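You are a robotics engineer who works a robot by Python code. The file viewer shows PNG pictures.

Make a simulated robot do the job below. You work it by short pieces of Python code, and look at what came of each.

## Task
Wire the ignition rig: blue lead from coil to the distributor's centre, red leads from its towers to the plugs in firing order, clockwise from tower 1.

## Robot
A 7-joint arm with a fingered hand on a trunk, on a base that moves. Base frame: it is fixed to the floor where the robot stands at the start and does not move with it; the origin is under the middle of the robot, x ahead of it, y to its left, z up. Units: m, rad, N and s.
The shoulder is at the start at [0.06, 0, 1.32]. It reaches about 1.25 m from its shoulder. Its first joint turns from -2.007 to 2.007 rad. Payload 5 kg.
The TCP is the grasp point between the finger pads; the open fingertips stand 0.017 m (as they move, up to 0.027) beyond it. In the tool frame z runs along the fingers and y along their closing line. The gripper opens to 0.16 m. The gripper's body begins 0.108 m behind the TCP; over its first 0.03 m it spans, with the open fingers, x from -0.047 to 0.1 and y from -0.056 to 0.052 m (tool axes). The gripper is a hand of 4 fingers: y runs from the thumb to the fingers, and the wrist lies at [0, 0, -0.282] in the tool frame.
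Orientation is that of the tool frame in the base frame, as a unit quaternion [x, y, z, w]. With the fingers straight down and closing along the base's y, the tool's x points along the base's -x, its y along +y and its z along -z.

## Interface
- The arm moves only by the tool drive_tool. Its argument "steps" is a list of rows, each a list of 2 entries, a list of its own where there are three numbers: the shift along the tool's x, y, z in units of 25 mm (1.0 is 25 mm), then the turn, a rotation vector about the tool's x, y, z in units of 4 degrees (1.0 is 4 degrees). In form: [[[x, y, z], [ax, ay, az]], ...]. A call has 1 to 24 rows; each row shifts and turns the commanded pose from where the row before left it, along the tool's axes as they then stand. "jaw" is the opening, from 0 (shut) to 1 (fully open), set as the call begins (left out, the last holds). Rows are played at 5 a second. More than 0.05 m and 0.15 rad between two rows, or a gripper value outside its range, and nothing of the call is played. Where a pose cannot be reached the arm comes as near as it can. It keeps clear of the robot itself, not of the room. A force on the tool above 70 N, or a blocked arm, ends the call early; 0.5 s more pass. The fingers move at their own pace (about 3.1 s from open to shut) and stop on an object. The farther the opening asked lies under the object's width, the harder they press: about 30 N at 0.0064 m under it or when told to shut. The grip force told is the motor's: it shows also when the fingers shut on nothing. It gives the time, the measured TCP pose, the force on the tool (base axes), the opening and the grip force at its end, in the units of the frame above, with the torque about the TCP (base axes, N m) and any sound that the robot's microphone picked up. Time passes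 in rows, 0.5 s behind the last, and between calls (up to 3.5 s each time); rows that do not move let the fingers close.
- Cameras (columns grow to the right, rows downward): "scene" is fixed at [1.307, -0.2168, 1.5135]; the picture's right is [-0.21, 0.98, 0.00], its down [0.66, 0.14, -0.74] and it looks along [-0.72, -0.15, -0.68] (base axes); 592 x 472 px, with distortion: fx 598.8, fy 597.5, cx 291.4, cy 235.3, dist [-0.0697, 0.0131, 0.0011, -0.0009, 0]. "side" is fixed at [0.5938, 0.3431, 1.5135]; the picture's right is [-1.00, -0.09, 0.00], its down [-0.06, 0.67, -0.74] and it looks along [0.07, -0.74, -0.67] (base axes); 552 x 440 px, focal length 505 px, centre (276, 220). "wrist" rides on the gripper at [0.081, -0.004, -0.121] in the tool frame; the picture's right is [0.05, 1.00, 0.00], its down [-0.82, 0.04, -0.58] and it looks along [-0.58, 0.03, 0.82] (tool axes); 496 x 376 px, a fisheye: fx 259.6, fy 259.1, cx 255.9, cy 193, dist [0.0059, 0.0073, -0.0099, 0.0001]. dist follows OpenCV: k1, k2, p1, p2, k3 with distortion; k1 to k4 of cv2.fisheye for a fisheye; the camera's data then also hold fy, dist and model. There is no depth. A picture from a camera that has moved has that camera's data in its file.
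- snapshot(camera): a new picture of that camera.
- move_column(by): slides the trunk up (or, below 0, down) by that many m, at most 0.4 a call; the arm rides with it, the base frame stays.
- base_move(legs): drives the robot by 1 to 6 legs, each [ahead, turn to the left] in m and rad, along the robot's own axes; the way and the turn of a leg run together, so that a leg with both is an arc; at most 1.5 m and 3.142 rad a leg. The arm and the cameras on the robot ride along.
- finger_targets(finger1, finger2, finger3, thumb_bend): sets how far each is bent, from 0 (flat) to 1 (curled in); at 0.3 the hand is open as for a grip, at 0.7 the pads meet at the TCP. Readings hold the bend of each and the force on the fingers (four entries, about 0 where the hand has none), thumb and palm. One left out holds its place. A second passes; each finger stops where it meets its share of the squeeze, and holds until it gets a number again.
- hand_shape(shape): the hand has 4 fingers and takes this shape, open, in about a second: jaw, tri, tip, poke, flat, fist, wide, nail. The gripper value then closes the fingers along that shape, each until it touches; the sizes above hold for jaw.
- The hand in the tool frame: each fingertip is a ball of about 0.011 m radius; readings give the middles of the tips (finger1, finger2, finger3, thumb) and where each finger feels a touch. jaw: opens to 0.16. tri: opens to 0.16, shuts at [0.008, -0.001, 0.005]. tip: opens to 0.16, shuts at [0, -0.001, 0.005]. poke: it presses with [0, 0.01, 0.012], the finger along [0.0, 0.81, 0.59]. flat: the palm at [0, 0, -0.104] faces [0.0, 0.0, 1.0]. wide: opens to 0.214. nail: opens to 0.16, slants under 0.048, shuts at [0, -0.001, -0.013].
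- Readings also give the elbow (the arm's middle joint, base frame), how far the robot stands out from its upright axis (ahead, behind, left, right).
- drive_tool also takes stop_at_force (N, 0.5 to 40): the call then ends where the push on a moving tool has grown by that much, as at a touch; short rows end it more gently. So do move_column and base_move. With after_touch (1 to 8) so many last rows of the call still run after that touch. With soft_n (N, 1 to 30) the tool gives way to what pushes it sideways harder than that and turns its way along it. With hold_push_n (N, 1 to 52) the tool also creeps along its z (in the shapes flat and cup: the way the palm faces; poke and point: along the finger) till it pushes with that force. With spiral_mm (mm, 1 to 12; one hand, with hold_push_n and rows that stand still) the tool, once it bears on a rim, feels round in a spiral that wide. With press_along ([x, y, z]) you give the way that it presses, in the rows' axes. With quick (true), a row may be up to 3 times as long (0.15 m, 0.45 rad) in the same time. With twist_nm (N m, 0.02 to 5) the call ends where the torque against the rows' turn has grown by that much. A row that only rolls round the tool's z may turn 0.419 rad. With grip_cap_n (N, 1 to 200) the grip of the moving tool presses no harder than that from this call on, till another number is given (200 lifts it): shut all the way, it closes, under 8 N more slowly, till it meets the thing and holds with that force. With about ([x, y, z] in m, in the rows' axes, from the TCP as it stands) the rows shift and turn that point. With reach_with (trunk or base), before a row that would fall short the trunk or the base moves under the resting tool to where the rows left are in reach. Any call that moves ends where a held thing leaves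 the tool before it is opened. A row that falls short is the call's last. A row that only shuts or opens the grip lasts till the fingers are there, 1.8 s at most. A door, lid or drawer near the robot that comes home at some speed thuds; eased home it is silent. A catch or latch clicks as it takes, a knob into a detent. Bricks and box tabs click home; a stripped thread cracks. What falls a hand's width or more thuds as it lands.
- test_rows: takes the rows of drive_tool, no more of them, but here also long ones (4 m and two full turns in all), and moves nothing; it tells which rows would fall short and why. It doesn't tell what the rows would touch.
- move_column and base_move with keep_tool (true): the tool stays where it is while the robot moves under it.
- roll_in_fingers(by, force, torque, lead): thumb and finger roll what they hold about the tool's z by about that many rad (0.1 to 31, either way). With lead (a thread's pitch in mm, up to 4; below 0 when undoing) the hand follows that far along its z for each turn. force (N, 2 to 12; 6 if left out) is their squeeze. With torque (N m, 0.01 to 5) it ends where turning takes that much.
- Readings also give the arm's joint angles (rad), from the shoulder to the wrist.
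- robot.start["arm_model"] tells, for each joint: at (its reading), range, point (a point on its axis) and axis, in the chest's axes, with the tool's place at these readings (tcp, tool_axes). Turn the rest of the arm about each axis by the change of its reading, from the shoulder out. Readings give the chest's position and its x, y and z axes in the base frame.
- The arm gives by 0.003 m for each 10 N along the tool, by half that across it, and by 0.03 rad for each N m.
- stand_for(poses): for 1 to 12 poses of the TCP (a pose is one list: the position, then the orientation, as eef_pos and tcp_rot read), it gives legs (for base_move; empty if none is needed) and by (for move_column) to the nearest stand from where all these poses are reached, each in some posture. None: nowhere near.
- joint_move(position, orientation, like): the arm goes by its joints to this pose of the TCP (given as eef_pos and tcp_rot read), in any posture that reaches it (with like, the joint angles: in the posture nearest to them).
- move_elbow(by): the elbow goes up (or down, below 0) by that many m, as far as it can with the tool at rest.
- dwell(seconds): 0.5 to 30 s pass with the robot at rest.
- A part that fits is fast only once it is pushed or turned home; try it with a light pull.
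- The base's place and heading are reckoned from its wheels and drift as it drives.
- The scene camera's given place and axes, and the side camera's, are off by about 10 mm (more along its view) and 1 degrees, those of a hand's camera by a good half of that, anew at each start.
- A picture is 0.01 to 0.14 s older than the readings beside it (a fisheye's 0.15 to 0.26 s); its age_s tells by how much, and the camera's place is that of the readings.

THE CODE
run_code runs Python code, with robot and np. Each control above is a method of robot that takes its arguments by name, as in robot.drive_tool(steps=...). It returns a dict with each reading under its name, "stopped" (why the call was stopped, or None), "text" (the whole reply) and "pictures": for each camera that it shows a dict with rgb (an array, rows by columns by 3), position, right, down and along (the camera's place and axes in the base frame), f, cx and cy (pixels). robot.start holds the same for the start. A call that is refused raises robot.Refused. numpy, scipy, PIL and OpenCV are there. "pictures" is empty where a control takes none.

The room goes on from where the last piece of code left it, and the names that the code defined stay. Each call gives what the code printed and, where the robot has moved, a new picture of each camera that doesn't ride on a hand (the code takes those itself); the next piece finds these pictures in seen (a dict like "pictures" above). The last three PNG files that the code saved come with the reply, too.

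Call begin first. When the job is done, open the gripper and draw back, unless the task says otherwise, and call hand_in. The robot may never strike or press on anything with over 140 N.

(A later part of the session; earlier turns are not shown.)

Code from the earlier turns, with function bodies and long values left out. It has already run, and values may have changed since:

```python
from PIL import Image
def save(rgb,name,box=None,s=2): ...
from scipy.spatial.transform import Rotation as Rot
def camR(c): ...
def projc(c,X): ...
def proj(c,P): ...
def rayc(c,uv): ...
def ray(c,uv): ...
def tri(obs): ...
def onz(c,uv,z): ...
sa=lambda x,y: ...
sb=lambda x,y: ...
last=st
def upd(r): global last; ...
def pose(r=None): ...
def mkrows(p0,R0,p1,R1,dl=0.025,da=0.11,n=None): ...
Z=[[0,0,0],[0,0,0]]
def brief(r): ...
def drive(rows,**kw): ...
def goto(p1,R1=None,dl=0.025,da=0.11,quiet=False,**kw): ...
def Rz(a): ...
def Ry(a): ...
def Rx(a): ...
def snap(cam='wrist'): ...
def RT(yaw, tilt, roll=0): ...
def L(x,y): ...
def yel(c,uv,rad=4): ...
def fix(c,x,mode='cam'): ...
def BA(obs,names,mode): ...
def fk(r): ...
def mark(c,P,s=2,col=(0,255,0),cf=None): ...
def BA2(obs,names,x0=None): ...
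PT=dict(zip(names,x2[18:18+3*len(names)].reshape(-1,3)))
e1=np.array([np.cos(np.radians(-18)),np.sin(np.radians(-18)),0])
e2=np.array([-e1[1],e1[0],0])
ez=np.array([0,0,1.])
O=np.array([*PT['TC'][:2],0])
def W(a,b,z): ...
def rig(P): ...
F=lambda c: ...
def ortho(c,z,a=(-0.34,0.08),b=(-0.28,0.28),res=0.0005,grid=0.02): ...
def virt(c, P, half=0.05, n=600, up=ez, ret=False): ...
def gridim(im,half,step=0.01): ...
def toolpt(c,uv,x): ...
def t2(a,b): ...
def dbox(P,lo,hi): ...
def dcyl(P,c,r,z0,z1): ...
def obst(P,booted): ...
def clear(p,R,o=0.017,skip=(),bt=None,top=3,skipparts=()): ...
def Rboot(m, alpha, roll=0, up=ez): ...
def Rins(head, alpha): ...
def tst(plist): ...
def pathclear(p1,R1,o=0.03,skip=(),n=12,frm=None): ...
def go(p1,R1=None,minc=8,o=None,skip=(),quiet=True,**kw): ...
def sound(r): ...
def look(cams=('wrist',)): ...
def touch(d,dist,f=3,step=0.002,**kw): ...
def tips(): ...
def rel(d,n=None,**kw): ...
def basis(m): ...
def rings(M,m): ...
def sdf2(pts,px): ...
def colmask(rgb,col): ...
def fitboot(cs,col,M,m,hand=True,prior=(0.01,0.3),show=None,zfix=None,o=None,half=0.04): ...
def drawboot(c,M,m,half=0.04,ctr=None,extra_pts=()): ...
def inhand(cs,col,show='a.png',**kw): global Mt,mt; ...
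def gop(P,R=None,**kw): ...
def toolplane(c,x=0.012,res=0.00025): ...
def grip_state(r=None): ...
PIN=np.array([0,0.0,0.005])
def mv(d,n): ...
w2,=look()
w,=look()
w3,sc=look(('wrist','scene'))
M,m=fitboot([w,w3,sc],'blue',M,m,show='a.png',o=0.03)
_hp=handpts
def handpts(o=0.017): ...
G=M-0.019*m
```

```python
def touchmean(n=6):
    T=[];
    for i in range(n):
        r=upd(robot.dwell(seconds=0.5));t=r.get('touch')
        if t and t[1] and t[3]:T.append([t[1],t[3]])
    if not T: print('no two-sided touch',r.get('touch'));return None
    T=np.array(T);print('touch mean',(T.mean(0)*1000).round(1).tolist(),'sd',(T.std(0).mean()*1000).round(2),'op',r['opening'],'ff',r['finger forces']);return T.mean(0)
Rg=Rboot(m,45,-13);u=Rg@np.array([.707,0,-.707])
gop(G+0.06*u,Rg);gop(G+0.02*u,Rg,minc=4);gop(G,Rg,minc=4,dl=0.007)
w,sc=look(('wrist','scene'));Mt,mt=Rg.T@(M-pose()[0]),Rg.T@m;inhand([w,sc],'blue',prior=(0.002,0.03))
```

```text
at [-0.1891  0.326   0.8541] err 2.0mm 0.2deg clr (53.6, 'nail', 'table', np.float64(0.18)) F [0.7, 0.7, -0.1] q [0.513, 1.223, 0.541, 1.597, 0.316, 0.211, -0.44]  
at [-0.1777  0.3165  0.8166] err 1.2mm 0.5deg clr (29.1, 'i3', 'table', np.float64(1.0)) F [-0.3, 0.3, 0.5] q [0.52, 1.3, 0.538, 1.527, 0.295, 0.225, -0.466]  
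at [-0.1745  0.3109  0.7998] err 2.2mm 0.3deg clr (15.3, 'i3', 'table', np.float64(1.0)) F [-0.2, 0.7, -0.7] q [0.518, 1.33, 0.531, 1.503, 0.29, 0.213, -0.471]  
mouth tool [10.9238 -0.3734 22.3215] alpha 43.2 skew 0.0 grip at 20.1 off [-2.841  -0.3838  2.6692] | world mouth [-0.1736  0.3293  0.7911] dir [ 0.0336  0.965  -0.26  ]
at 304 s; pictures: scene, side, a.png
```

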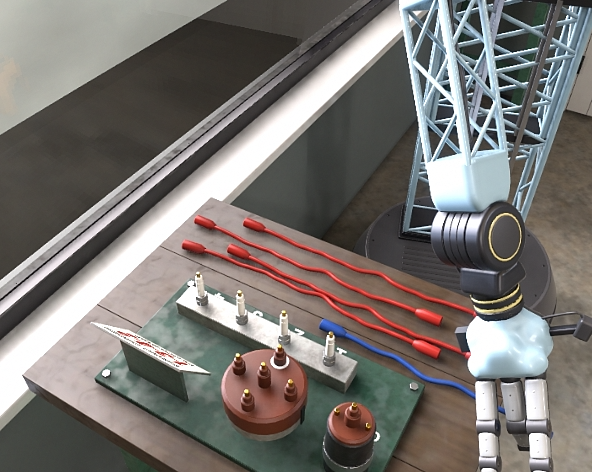

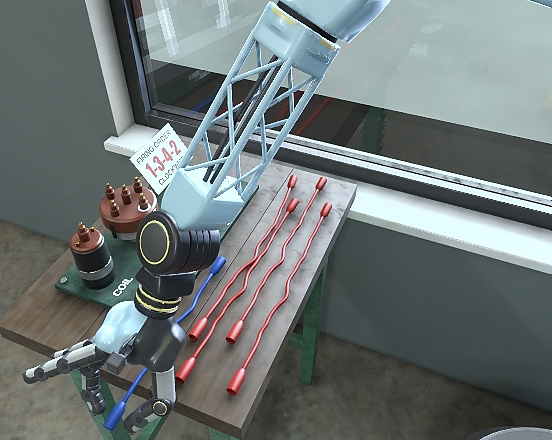

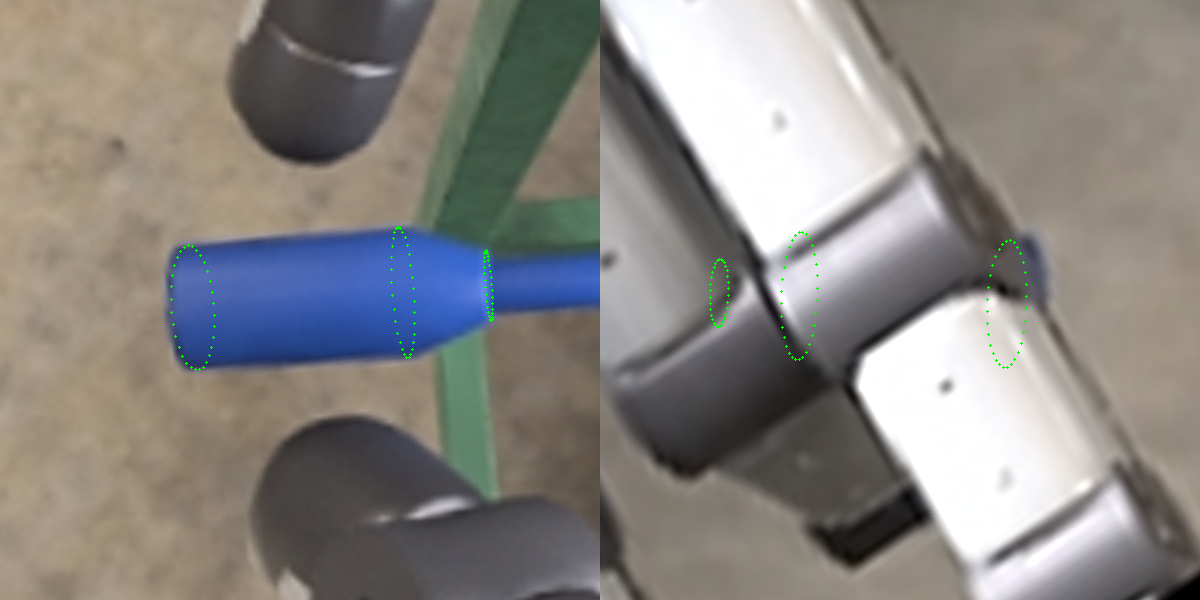

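```python
rel(-0.0025*u,n=2)
w,sd_=look(('wrist','side'));Mt,mt=pose()[1].T@(M-pose()[0]),pose()[1].T@m;inhand([w,sd_],'blue',prior=(0.002,0.03))
r=drive([Z]*3,jaw=0,grip_cap_n=6);r=drive([Z]*3);grip_state();touchmean(8)
w,sd_=look(('wrist','side'));inhand([w,sd_],'blue',prior=(0.002,0.03),show='b.png')
```

```text
rel [ 0.4 -0.7 -2.4] pin [-0.1737  0.3115  0.7966] F [-0.7, 0.2, -0.2] ff [0.0, 0.0, 0.0, 0.0, 0.1, 0.0] op 0.0322 0.1 |  
mouth tool [13.3086  0.3134 17.877 ] alpha 45.2 skew 0.1 grip at 18.5 off [ 0.1594  0.2789 -0.1615] | world mouth [-0.1728  0.3296  0.7929] dir [ 0.0271  0.9737 -0.2262]
  t 307.7 op 0.0128 F 5.8 [0.1, 5.2, 0.1, 0.0, 5.3, 0.0] tips [[29.8, 96.6, 4.1], [-0.1, 17.2, 6.2], [-30.2, 102.4, 3.0], [-0.5, -18.8, 3.8]] touch [None, [1.0, 7.4, 4.8], None, [-0.8, -8.4, 5.1]] 
touch mean [[0.8, 7.9, 4.8], [-1.3, -8.1, 5.1]] sd 0.32 op 0.0128 ff [0.0, 5.2, 0.0, 0.0, 5.3, 0.0]
mouth tool [13.5452  1.104  17.032 ] alpha 45.3 skew 0.5 grip at 18.1 off [ 0.6735  0.9544 -0.6925] | world mouth [-0.1722  0.3294  0.7939] dir [ 0.033   0.9742 -0.2234]
at 312 s; pictures: scene, side, a.png, b.png
```

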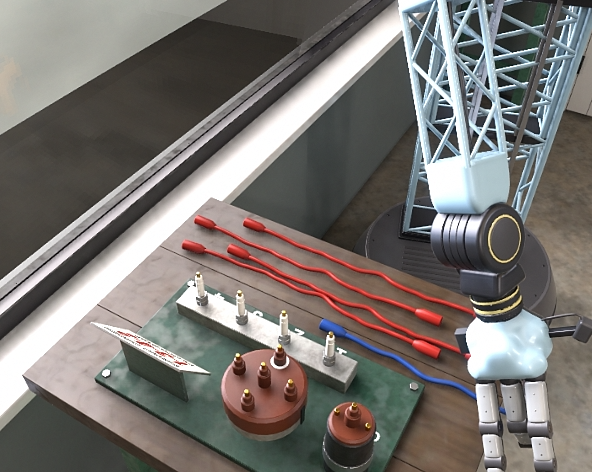

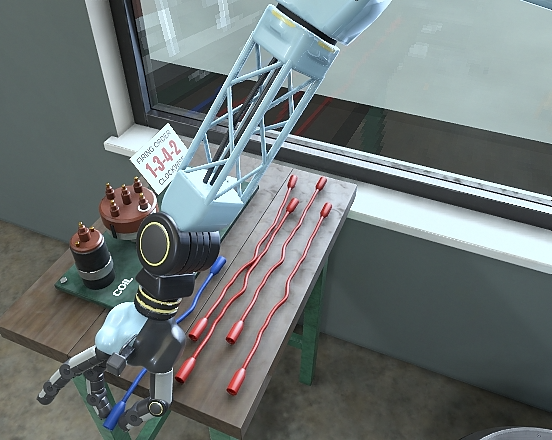

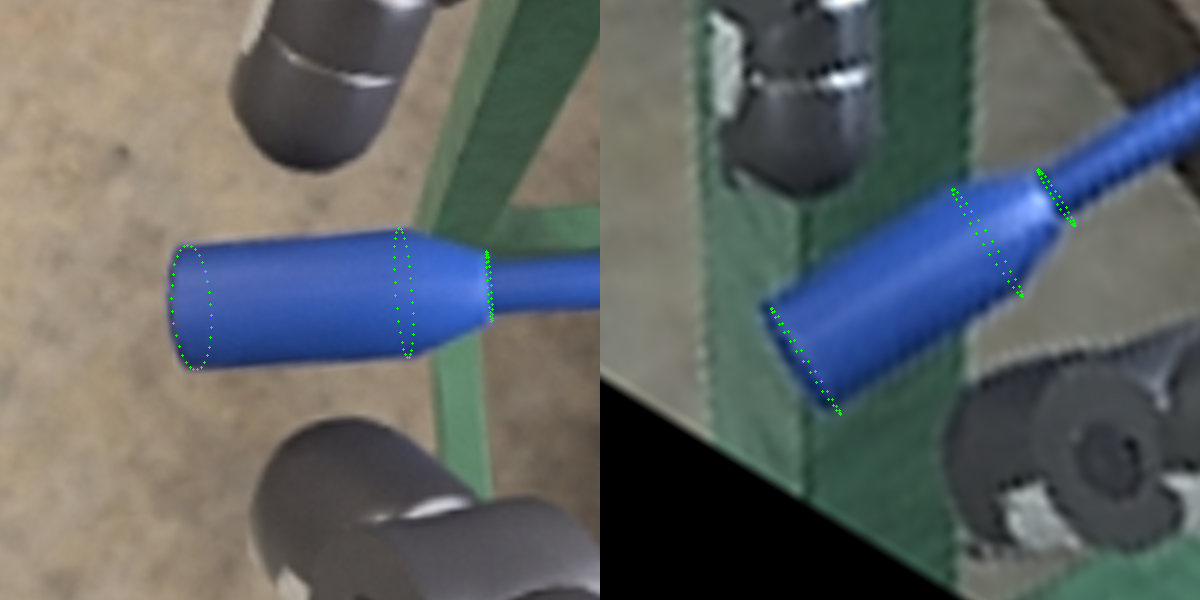

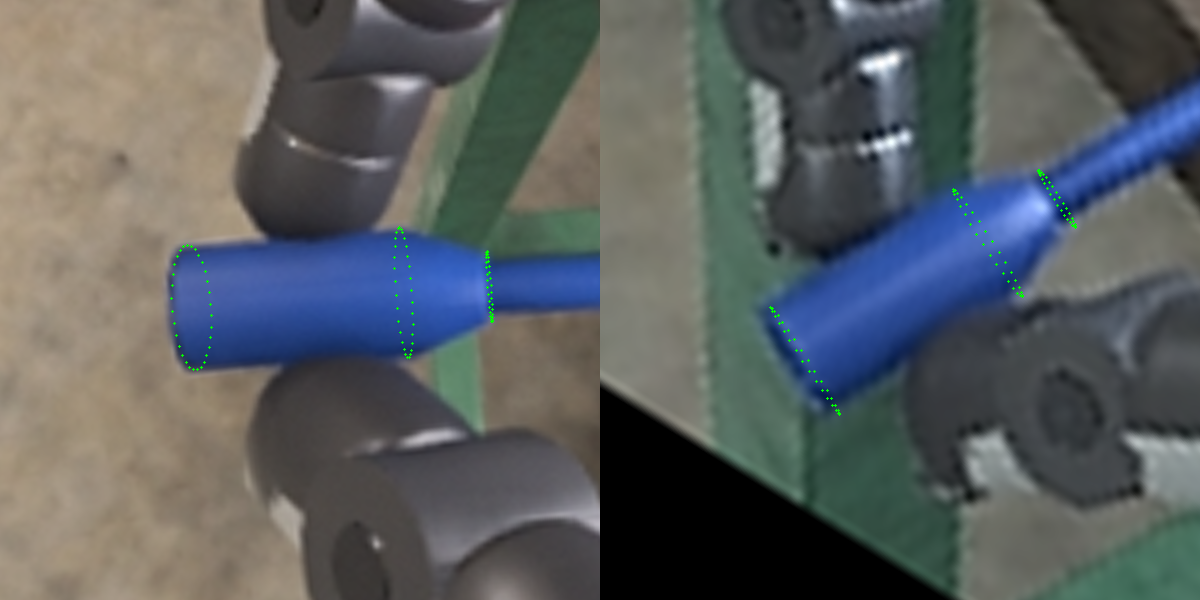

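```python
r=drive([Z]*4,jaw=0,grip_cap_n=20);grip_state()
mt0=mt.copy()
def Rfor(head,mt):
    # tool orientation that makes the held boot point straight down, fingers heading 'head'
    al=np.degrees(np.arctan2(mt[0],mt[2]));R=Rins(head,al);v=R@mt
    ax=np.cross(v,-ez);s=np.linalg.norm(ax)
    return (Rot.from_rotvec(ax/s*np.arcsin(s)).as_matrix() if s>1e-9 else np.eye(3))@R
RB=Rboot(e2*np.cos(np.radians(50))-ez*np.sin(np.radians(50)),45,-10)
PA,PB,PC=W(-.175,.38,.85),W(-.175,.38,.94),W(-.15,.31,.99)
tst([(PA-Rg@PIN,Rg),(PB-RB@PIN,RB),(PC,Rfor(-60,mt)),(PT['coil']+0.04*ez,Rfor(-60,mt)),(PT['coil'],Rfor(-60,mt))])
gop(W(-.175,.32,.83),Rg,minc=4,dl=0.012);gop(PA,Rg,dl=0.012);grip_state()
gop(PB,RB,dl=0.012,da=0.06);grip_state()
w,sc,sd_=look(('wrist','scene','side'));inhand([w,sd_],'blue',prior=(0.002,0.2))
```

```text
t 313.2 op 0.0117 F 20.3 [0.1, 17.4, 0.1, 0.0, 17.5, 0.0] tips [[30.6, 94.5, 3.9], [0.5, 15.8, 6.1], [-30.0, 104.6, 1.0], [-0.7, -17.8, 3.6]] touch [None, [0.6, 8.5, 5.8], None, [-1.0, -7.8, 4.1]] 
every row is in reach

at [-0.1766  0.3198  0.8302] err 1.7mm 0.4deg clr (14.6, 'i3', 'table', np.float64(0.0)) F [0.0, -0.5, -0.4] q [0.513, 1.276, 0.536, 1.538, 0.302, 0.222, -0.445]  {'touch': [None, [0.0011, 0.0089, 0.0055], None, [-0.001, -0.0076, 0.0055]]}
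at [-0.1732  0.3774  0.8491] err 3.4mm 0.3deg clr (40.0, 'i3', 'table', np.float64(0.0)) F [0.3, 0.4, -0.3] q [0.412, 1.25, 0.517, 1.508, 0.326, 0.227, -0.379]  {'touch': [None, [0.0017, 0.0077, 0.005], None, [-0.0013, -0.0073, 0.005]]}
  t 315.9 op 0.0117 F 20.1 [0.0, 17.4, 0.0, 0.0, 17.5, 0.0] tips [[30.6, 94.5, 3.9], [0.5, 15.8, 6.1], [-30.2, 104.8, 0.0], [-0.7, -17.8, 3.6]] touch [None, [1.7, 7.7, 5.0], None, [-1.3, -7.3, 5.0]] 
at [-0.1764  0.381   0.9391] err 2.0mm 0.3deg clr (97.6, 'i3', 'table', np.float64(0.0)) F [-0.3, 0.8, -0.1] q [-0.316, 1.059, -0.269, 1.363, 0.173, 0.667, 0.241]  {'touch': [None, [0.0006, 0.0074, 0.0056], None, [-0.0005, -0.0076, 0.0055]]}
  t 318.5 op 0.0116 F 19.6 [0.0, 17.4, 0.0, 0.1, 17.5, 0.0] tips [[30.6, 94.5, 3.9], [0.5, 15.8, 6.1], [-30.5, 105.7, 0.1], [-0.7, -17.8, 3.6]] touch [None, [0.6, 7.4, 5.6], None, [-0.5, -7.6, 5.5]] 
mouth tool [17.5601  1.3058 14.28  ] alpha 55.9 skew 0.2 grip at 19.7 off [ 1.2165  1.232  -1.8022] | world mouth [-0.1763  0.3978  0.9286] dir [-0.0299  0.7747 -0.6316]
at 319 s; pictures: scene, side, a.png
```

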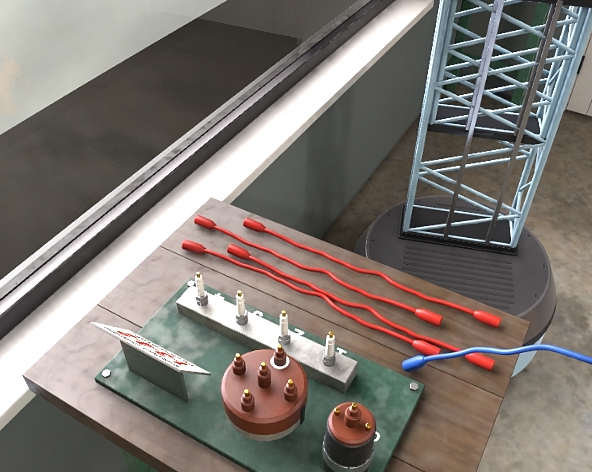

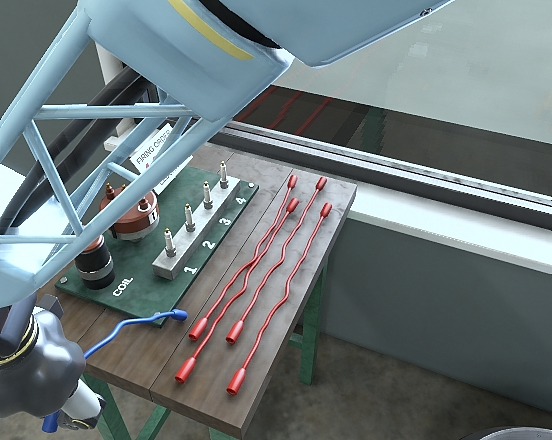

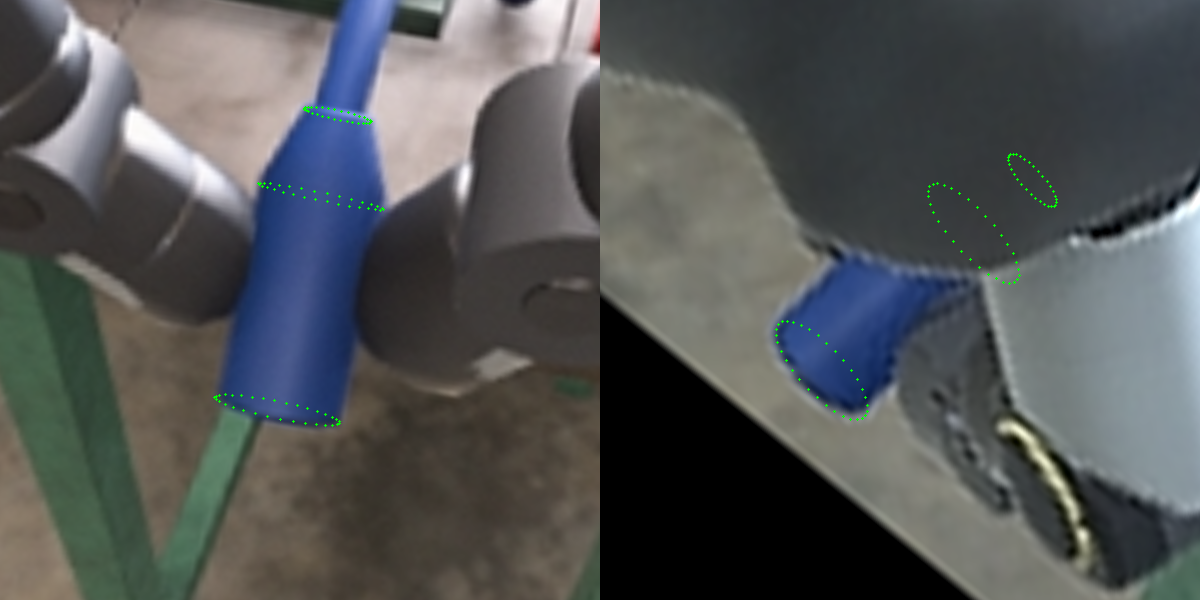

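```python
RC=Rfor(-65,mt0)
gop(W(-.14,.28,.985),RC,dl=0.012,da=0.06);grip_state()
gop(W(-.09,.20,.99),RC,dl=0.012,da=0.06);grip_state()
w,sc,sd_=look(('wrist','scene','side'));inhand([w,sc,sd_],'blue',prior=(0.002,0.2))
save(w['rgb'],'b.png')
```

```text
at [-0.1397  0.2807  0.9854] err 0.9mm 0.2deg clr (158.5, 'nail', 'table', np.float64(0.36)) F [-0.2, 0.1, -0.7] q [-0.593, 1.244, -0.665, 1.267, -0.197, 0.892, 0.304]  {'touch': [None, [-0.0007, 0.0079, 0.0059], None, [-0.0016, -0.0084, 0.0056]]}
  t 323.0 op 0.0116 F 19.9 [0.1, 17.5, 0.0, 0.0, 17.4, 0.1] tips [[30.6, 94.5, 3.9], [0.5, 15.8, 6.1], [-30.5, 105.7, 0.1], [-0.7, -17.8, 3.6]] touch [None, [-0.7, 7.9, 5.9], None, [-1.6, -8.4, 5.6]] 
at [-0.0912  0.1998  0.9902] err 1.3mm 0.4deg clr (105.7, 'nail', 'coilb', np.float64(1.0)) F [0.2, 0.7, 0.1] q [-0.475, 1.244, -0.672, 1.251, -0.216, 0.819, 0.234]  {'touch': [None, [0.0003, 0.0076, 0.0052], None, [-0.0011, -0.0079, 0.0053]]}
  t 325.2 op 0.0116 F 20.1 [0.0, 17.5, 0.0, 0.0, 17.5, 0.0] tips [[30.6, 94.5, 3.9], [0.5, 15.8, 6.1], [-30.5, 105.7, 0.1], [-0.7, -17.8, 3.6]] touch [None, [0.3, 7.6, 5.2], None, [-1.1, -7.9, 5.3]] 
mouth tool [18.2457 -0.2447 13.6286] alpha 63.8 skew -3.1 grip at 20.2 off [ 0.1735  0.8452 -0.2494] | world mouth [-0.0941  0.2062  0.9714] dir [-0.1855  0.2605 -0.9475]
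at 326 s; pictures: scene, side, a.png, b.png
```

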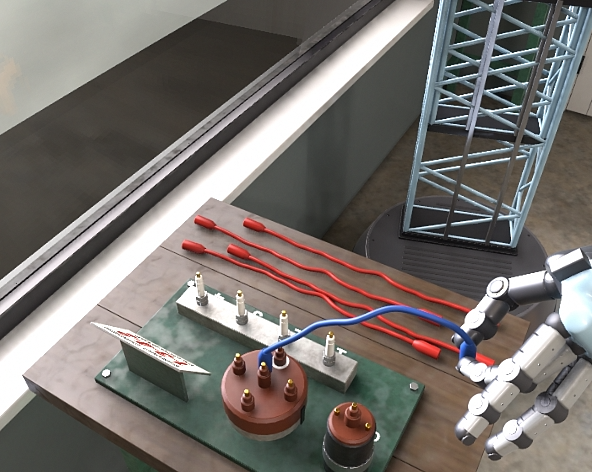

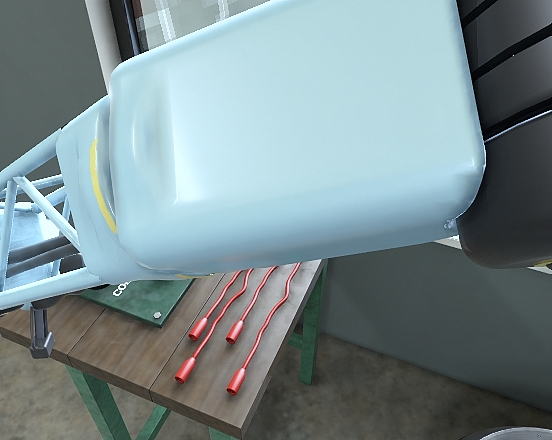

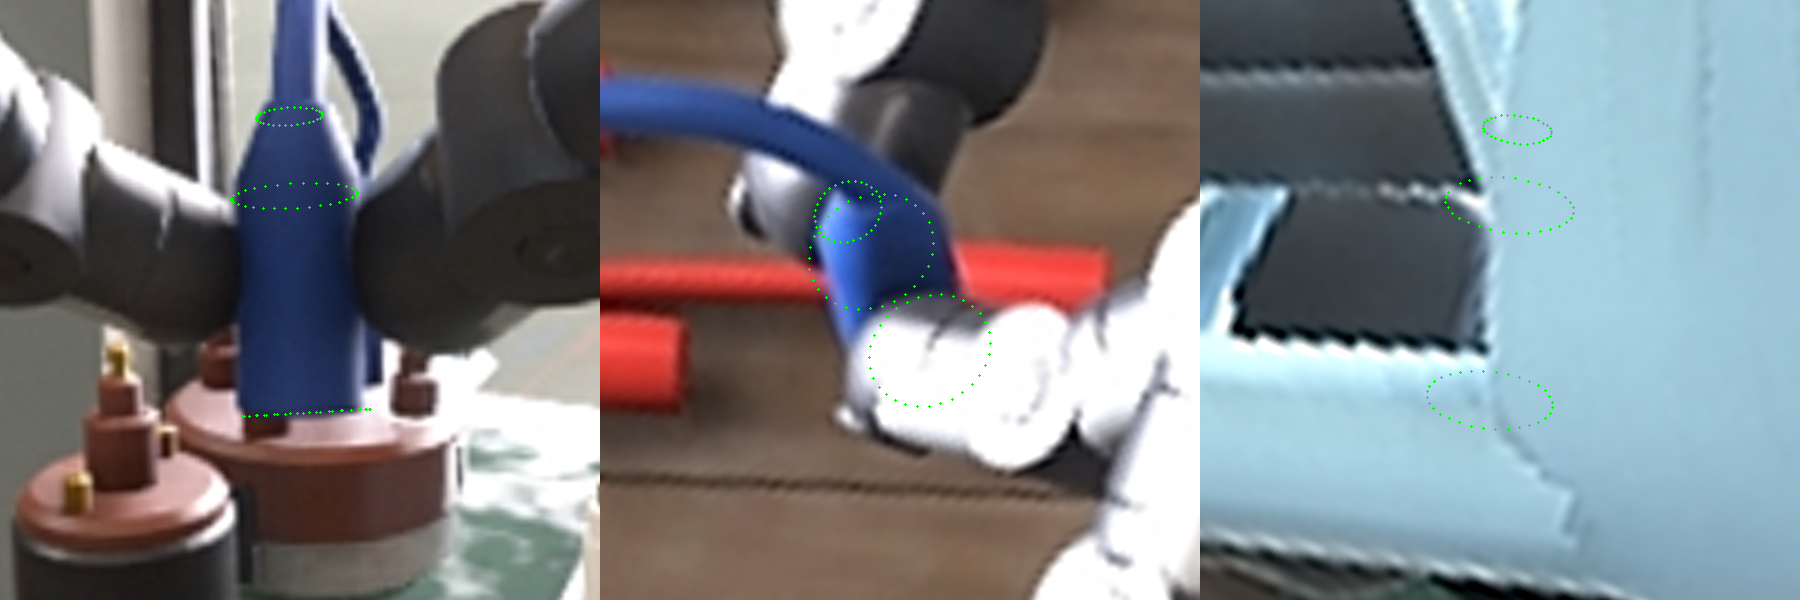

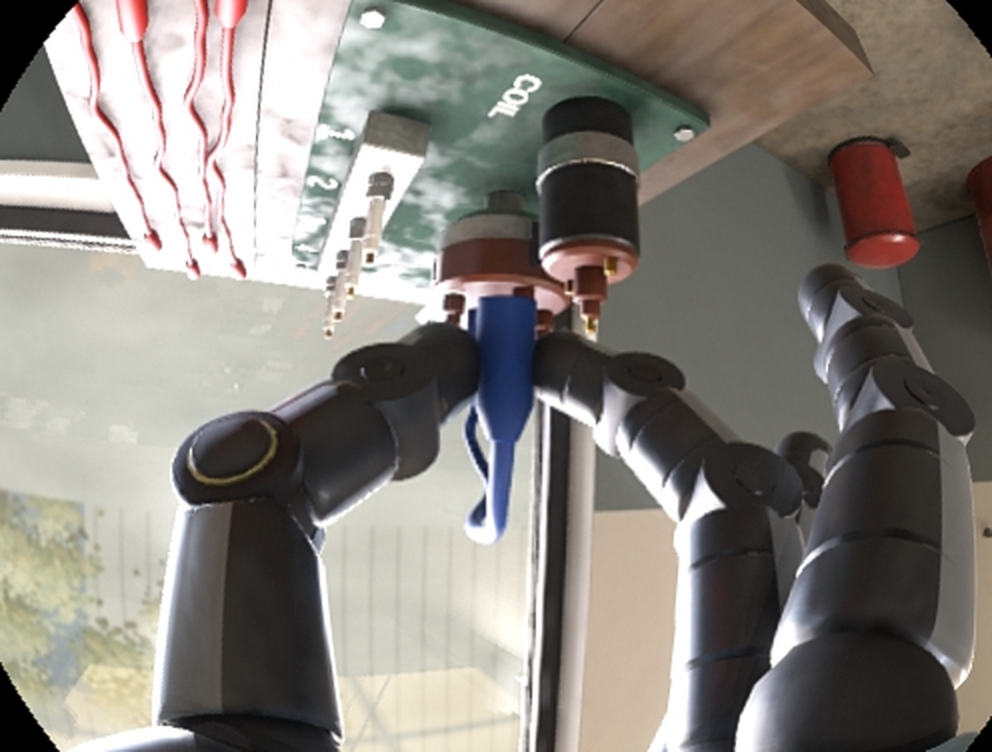

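```python
r=drive([Z]*2,jaw=0,grip_cap_n=32);grip_state()
gop(W(-.10,.22,1.06),RC,dl=0.015);grip_state()
seqi=[]
for i in range(3):
    w,sc=look(('wrist','scene'));seqi.append((w,sc));upd(robot.dwell(seconds=4));grip_state()
save(np.hstack([s[0]['rgb'][100:320,170:330] for s in seqi]),'a.png',None,3.5)
save(np.hstack([s[1]['rgb'][200:420,220:520] for s in seqi]),'b.png',None,2.2)
```

```text
t 327.3 op 0.0121 F 30.2 [0.0, 26.7, 0.0, 0.0, 26.6, 0.0] tips [[30.6, 94.5, 3.9], [0.5, 15.8, 6.1], [-30.5, 105.7, 0.1], [-0.3, -17.3, 2.2]] touch [None, [0.2, 9.1, 5.1], None, [0.2, -7.8, 3.8]] 
at [-0.0994  0.2191  1.0619] err 2.2mm 0.2deg clr (105.9, 'nail', 'coilb', np.float64(0.0)) F [0.7, -0.1, -0.9] q [-0.51, 1.147, -0.681, 1.278, -0.23, 0.888, 0.195]  {'touch': [None, [-0.0001, 0.0086, 0.0052], None, [0.0004, -0.0076, 0.0046]]}
  t 328.8 op 0.0124 F 29.7 [0.0, 26.8, 0.0, 0.1, 26.8, 0.0] tips [[30.6, 94.5, 3.9], [0.5, 15.8, 6.1], [-30.5, 105.7, 0.1], [-0.3, -17.3, 2.2]] touch [None, [-0.1, 8.6, 5.2], None, [0.4, -7.6, 4.6]] 
  t 333.6 op 0.0124 F 30.1 [0.0, 26.7, 0.0, 0.0, 26.8, 0.1] tips [[30.6, 94.5, 3.9], [0.5, 15.8, 6.1], [-30.5, 105.7, 0.1], [-0.3, -17.3, 2.2]] touch [None, [0.0, 9.1, 5.3], None, [0.4, -8.2, 3.4]] 
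  t 338.1 op 0.0124 F 30.1 [0.0, 26.7, 0.0, 0.1, 26.8, 0.1] tips [[30.6, 94.5, 3.9], [0.5, 15.8, 6.1], [-30.5, 105.7, 0.1], [-0.3, -17.3, 2.2]] touch [None, [0.0, 9.2, 4.9], None, [0.5, -7.7, 4.1]] 
  t 342.6 op 0.0124 F 30.4 [0.1, 27.5, 0.1, 0.0, 27.4, 0.0] tips [[30.6, 94.5, 3.9], [0.2, 14.5, 5.6], [-29.6, 107.9, -1.3], [-0.3, -17.3, 2.2]] touch [None, [0.2, 8.7, 5.0], None, [0.1, -8.0, 4.1]]
at 343 s; pictures: scene, side, a.png, b.png
```

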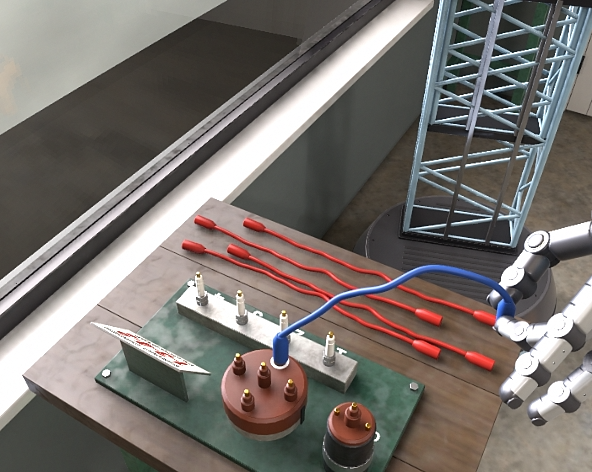

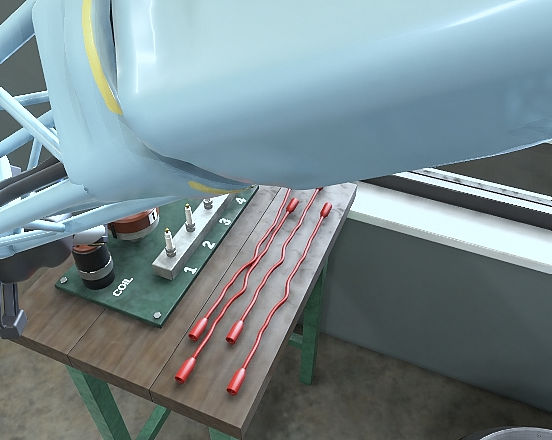

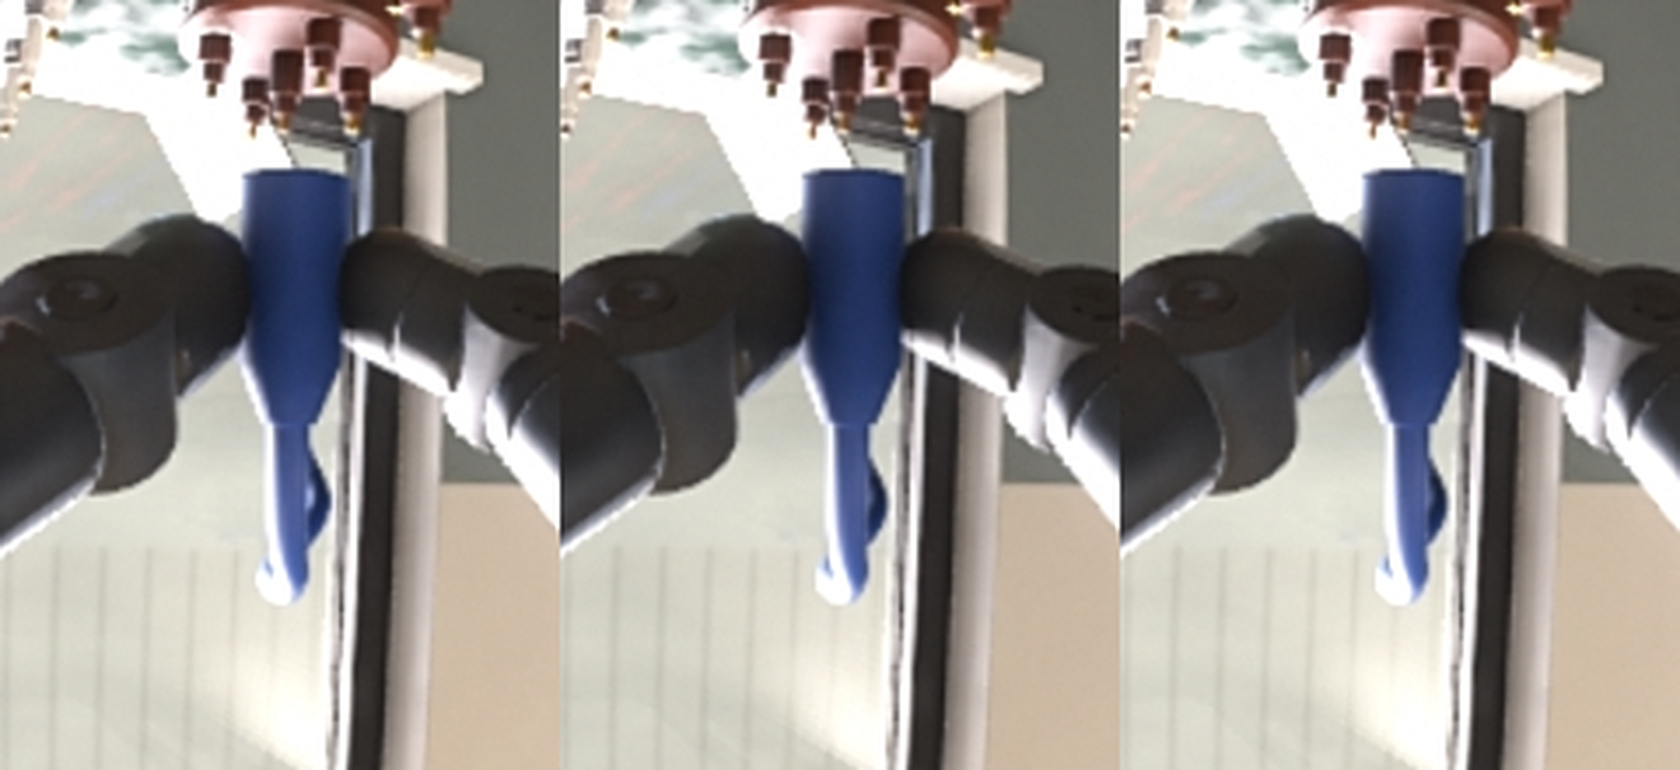

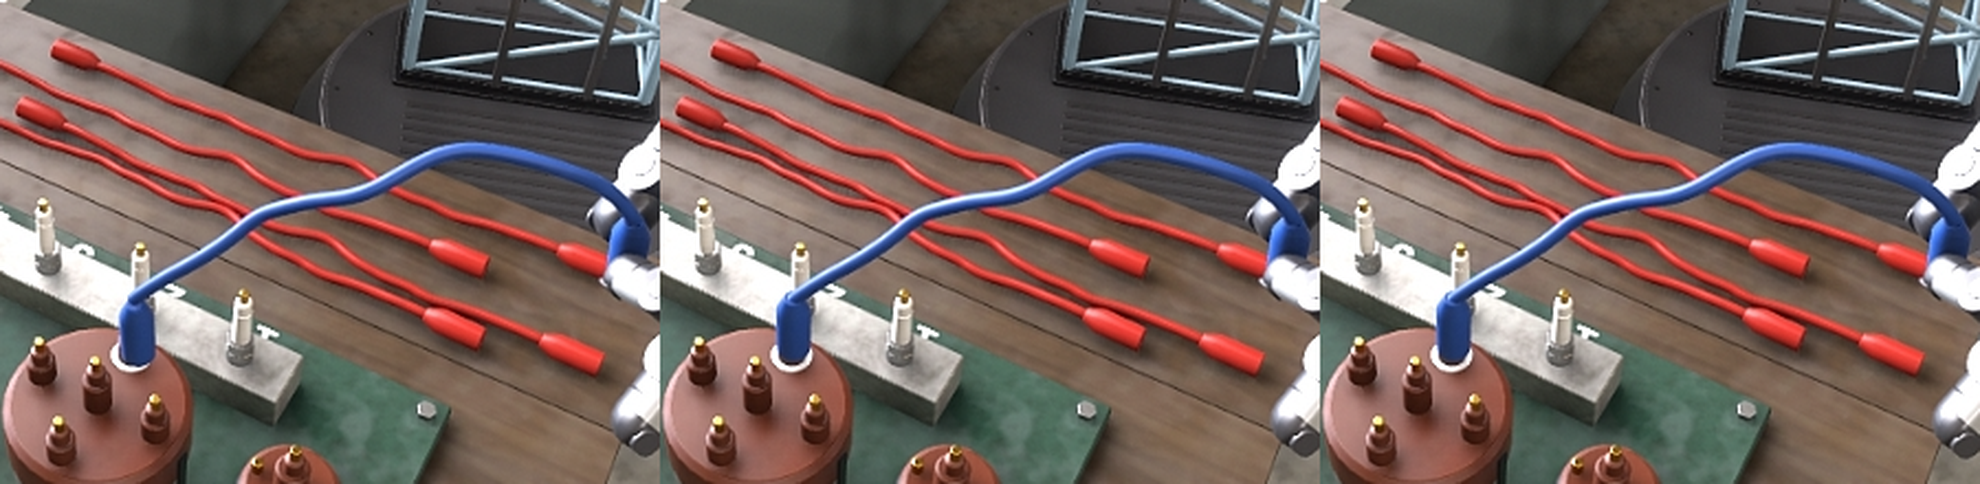

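```python
mt=np.array([np.sin(np.radians(60)),0,np.cos(np.radians(60))]);Mt=PIN+0.019*mt
for h in(55,65,70,75,80):
    R=Rins(h,60);print(h,clear(PT['coil']+.003*ez-R@PIN,R,0.03,('coil',)))
R0_,R70=Rfor(0,mt),Rfor(68,mt)
tst([(W(-.10,.20,1.11),RC),(W(-.12,.15,1.11),R0_),(W(-.10,.12,1.08),R70),(PT['coil']+0.05*ez,R70),(PT['coil'],R70)])
```

```text
55 [(19.9, 'nail', 'cs'), (21.6, 'ttip', 'cs'), (22.2, 'ftip', 'cs')]
65 [(15.7, 'cam', 'T1'), (20.9, 'cam', 'dist'), (22.2, 'nail', 'cs')]
70 [(12.9, 'cam', 'T1'), (18.3, 'cam', 'dist'), (22.9, 'nail', 'coilb')]
75 [(13.9, 'cam', 'T1'), (14.3, 'cam', 'Tc'), (17.6, 'cam', 'dist')]
80 [(1.6, 'cam', 'Tc'), (17.6, 'cam', 'dist'), (18.4, 'cam', 'T1')]
every row is in reach
at 343 s; pictures: scene, side
```

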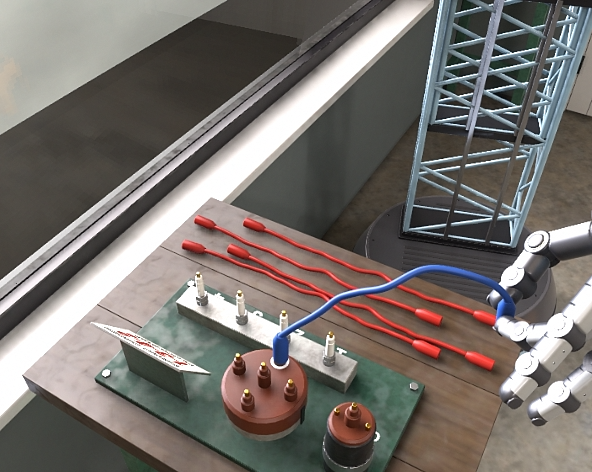

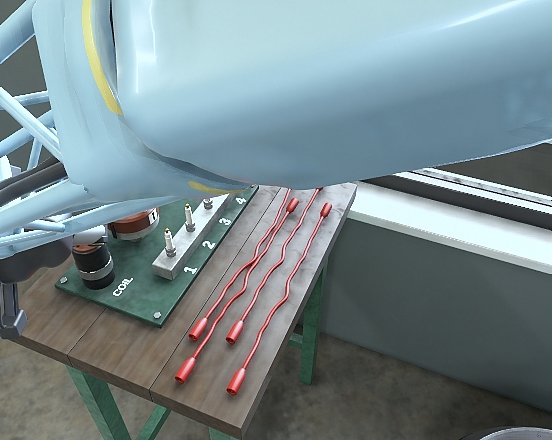

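```python
gop(W(-.10,.20,1.11),RC,dl=0.015)
gop(W(-.14,.12,1.11),R0_,dl=0.012,da=0.05);grip_state()
gop(W(-.12,.05,1.08),R70,dl=0.012,da=0.05);grip_state()
upd(robot.dwell(seconds=2))
w,sc,sd_=look(('wrist','scene','side'));inhand([w,sc,sd_],'blue',prior=(0.002,0.2))
save(w['rgb'],'b.png')
```

```text
at [-0.0997  0.1986  1.1089] err 1.8mm 0.2deg clr (164.4, 'nail', 'coil', np.float64(0.0)) F [0.3, 0.2, 0.0] q [-0.503, 1.072, -0.695, 1.319, -0.25, 0.894, 0.154]  {'touch': [None, [-0.0003, 0.0087, 0.0054], None, [0.0002, -0.0084, 0.0032]]}
at [-0.1403  0.1213  1.111 ] err 1.7mm 0.5deg clr (186.4, 'nail', 'coil', np.float64(0.18)) F [1.1, 0.1, -1.3] q [-0.766, 1.311, -1.244, 2.129, -0.407, -0.881, -0.129]  {'touch': [None, [0.001, 0.0087, 0.0053], None, [-0.0007, -0.0084, 0.0037]]}
  t 349.3 op 0.0124 F 30.5 [0.0, 27.7, 0.0, 0.0, 27.6, 0.0] tips [[30.6, 94.5, 3.9], [-0.3, 16.0, 5.9], [-29.6, 107.9, -1.3], [-0.3, -17.3, 2.2]] touch [None, [1.0, 8.7, 5.3], None, [-0.7, -8.4, 3.7]] 
at [-0.1194  0.0508  1.0775] err 2.7mm 0.5deg clr (149.5, 'wrist', 'wall', np.float64(1.0)) F [0.2, -0.8, -0.6] q [-0.031, 1.37, -1.131, 1.532, -1.044, -1.892, -0.754]  {'touch': [None, [0.0003, 0.0088, 0.006], None, [0.0002, -0.0082, 0.0034]]}
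  t 354.7 op 0.0124 F 29.9 [0.0, 27.5, 0.0, 0.0, 27.4, 0.1] tips [[30.6, 94.5, 3.9], [-0.1, 15.1, 5.8], [-29.6, 107.9, -1.3], [-0.3, -17.3, 2.2]] touch [None, [0.3, 8.8, 6.0], None, [0.2, -8.2, 3.4]] 
mouth tool [17.7519 -0.9162 12.1524] alpha 62.1 skew -2.0 grip at 19.1 off [ 0.9265 -0.2591 -1.7668] | world mouth [-0.1195  0.0483  1.0583] dir [ 0.0155 -0.042  -0.999 ]
at 358 s; pictures: scene, side, a.png, b.png
```

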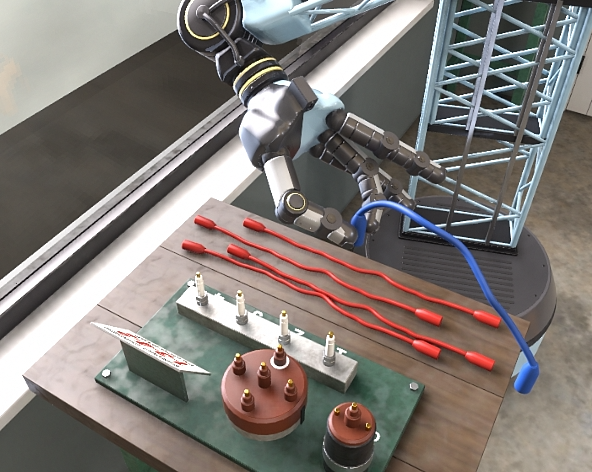

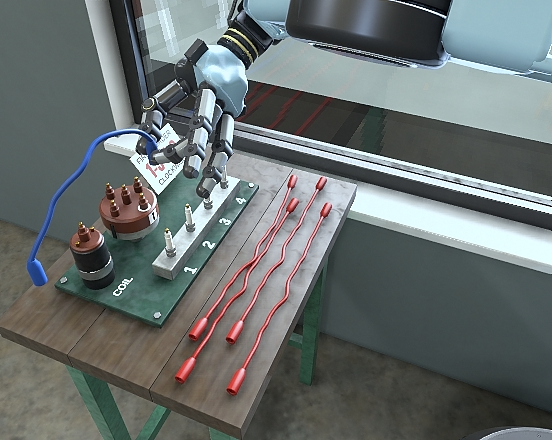

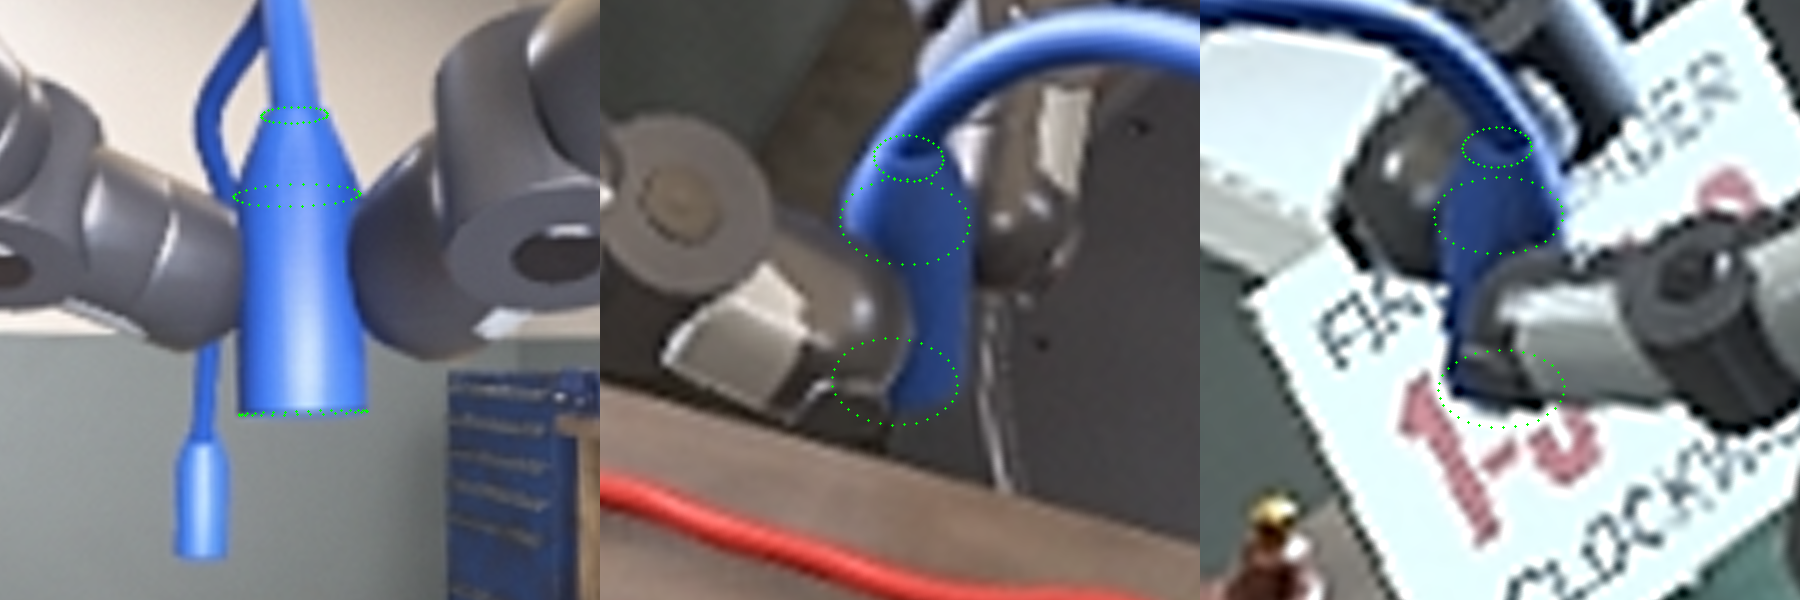

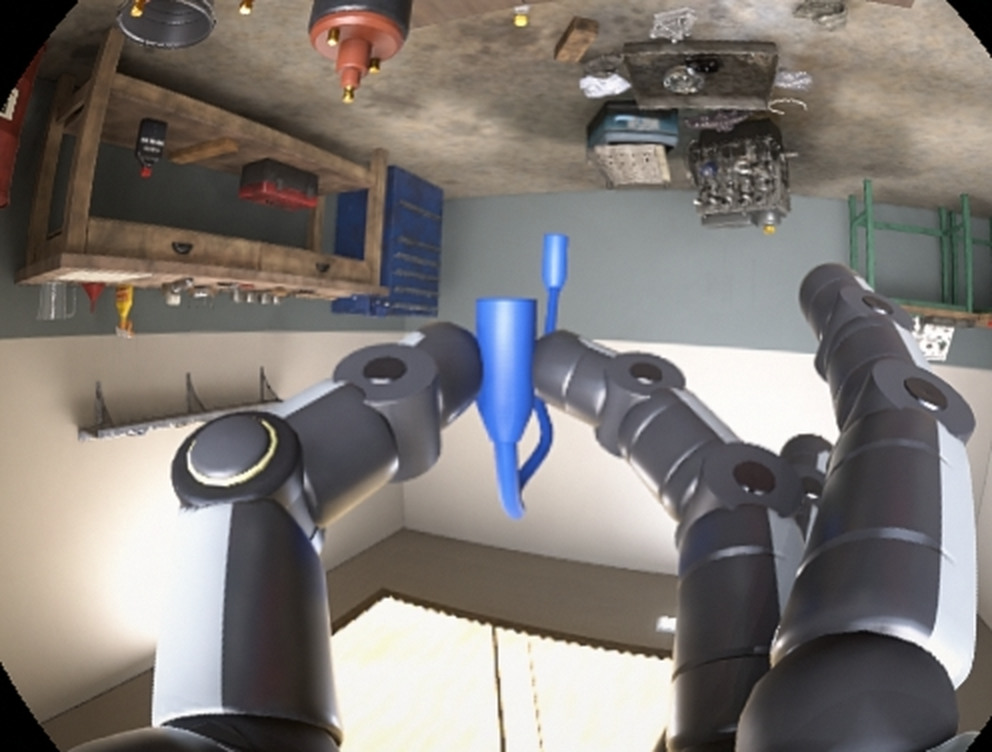

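```python
print(last['elbow'])
Mf,mf=fitboot([w,sc,sd_],'blue',tri([(F(sc),(522,390)),(F(sd_),(40,284))])[0],-ez,hand=False,show='c.png');print('free',rig(Mf),rig(O+mf))
inhand([w],'blue',prior=(0.001,0.03))
print(rig(O+pose()[1]@mt))
al=62;mt=np.array([np.sin(np.radians(al)),mt[1],np.cos(np.radians(al))]);mt/=np.linalg.norm(mt)
Mt=np.array([0.0192*mt[0],Mt[1],0.0045+0.0192*mt[2]]);print(Mt,mt)
R70=Rfor(66,mt)
def gom(P,R=None,**kw):
    if R is None:R=pose()[1]
    r=go(P-R@Mt,R,**kw);p,R=pose();print('   mouth',rig(p+R@Mt));return r
tst([(PT['coil']+0.05*ez-R70@Mt,R70),(PT['coil']-0.02*ez-R70@Mt,R70)])
gom(PT['coil']+0.05*ez,R70,dl=0.012);gom(PT['coil']+0.008*ez,R70,dl=0.008,skip=('coil',))
def alignview(k,col,cams=('wrist','scene','side'),name='a.png'):
    cs=look(cams);p,R=pose();M=p+R@Mt;m=R@mt
    Image.fromarray(np.hstack([drawboot(c,M,m,0.035,PT[k]+0.008*ez,[PT[k],PT[k]-0.016*ez]) for c in cs])).save(name)
    return cs
cs=alignview('coil','blue');print(last['elbow'])
```

```text
[0.5543, -0.0256, 1.3984]
free [-0.0721  0.2598  0.9997] [-0.0144 -0.0206 -0.9997]
mouth tool [17.7971 -0.9518 12.2169] alpha 61.9 skew -1.9 grip at 19.1 off [ 0.9458 -0.3162 -1.7915] | world mouth [-0.1194  0.0483  1.0582] dir [ 0.0156 -0.0383 -0.9991]
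[ 0.0156 -0.0383 -0.9991]
[ 0.0169 -0.001   0.0135] [ 0.8825 -0.0332  0.4692]
every row is in reach

at [-0.0014  0.1136  1.012 ] err 2.4mm 0.1deg clr (55.5, 'cam', 'T1', np.float64(1.0)) F [-0.2, 0.5, 0.5] q [0.084, 1.44, -0.902, 1.136, -1.033, -1.587, -0.578]  {'touch': [None, [0.0002, 0.008, 0.005], None, [0.0, -0.0079, 0.004]]}
   mouth [-0.0013  0.1131  0.993 ]
at [0.0007 0.1169 0.9735] err 2.9mm 0.2deg clr (22.2, 'cam', 'T1', np.float64(1.0)) F [0.5, 0.8, 0.6] q [0.101, 1.494, -0.878, 1.089, -1.016, -1.559, -0.597]  {'touch': [None, [-0.0001, 0.0082, 0.0048], None, [0.0003, -0.008, 0.0039]]}
   mouth [0.0009 0.1164 0.9545]
[0.5514, -0.0804, 1.3338]
at 365 s; pictures: scene, side, c.png, a.png
```

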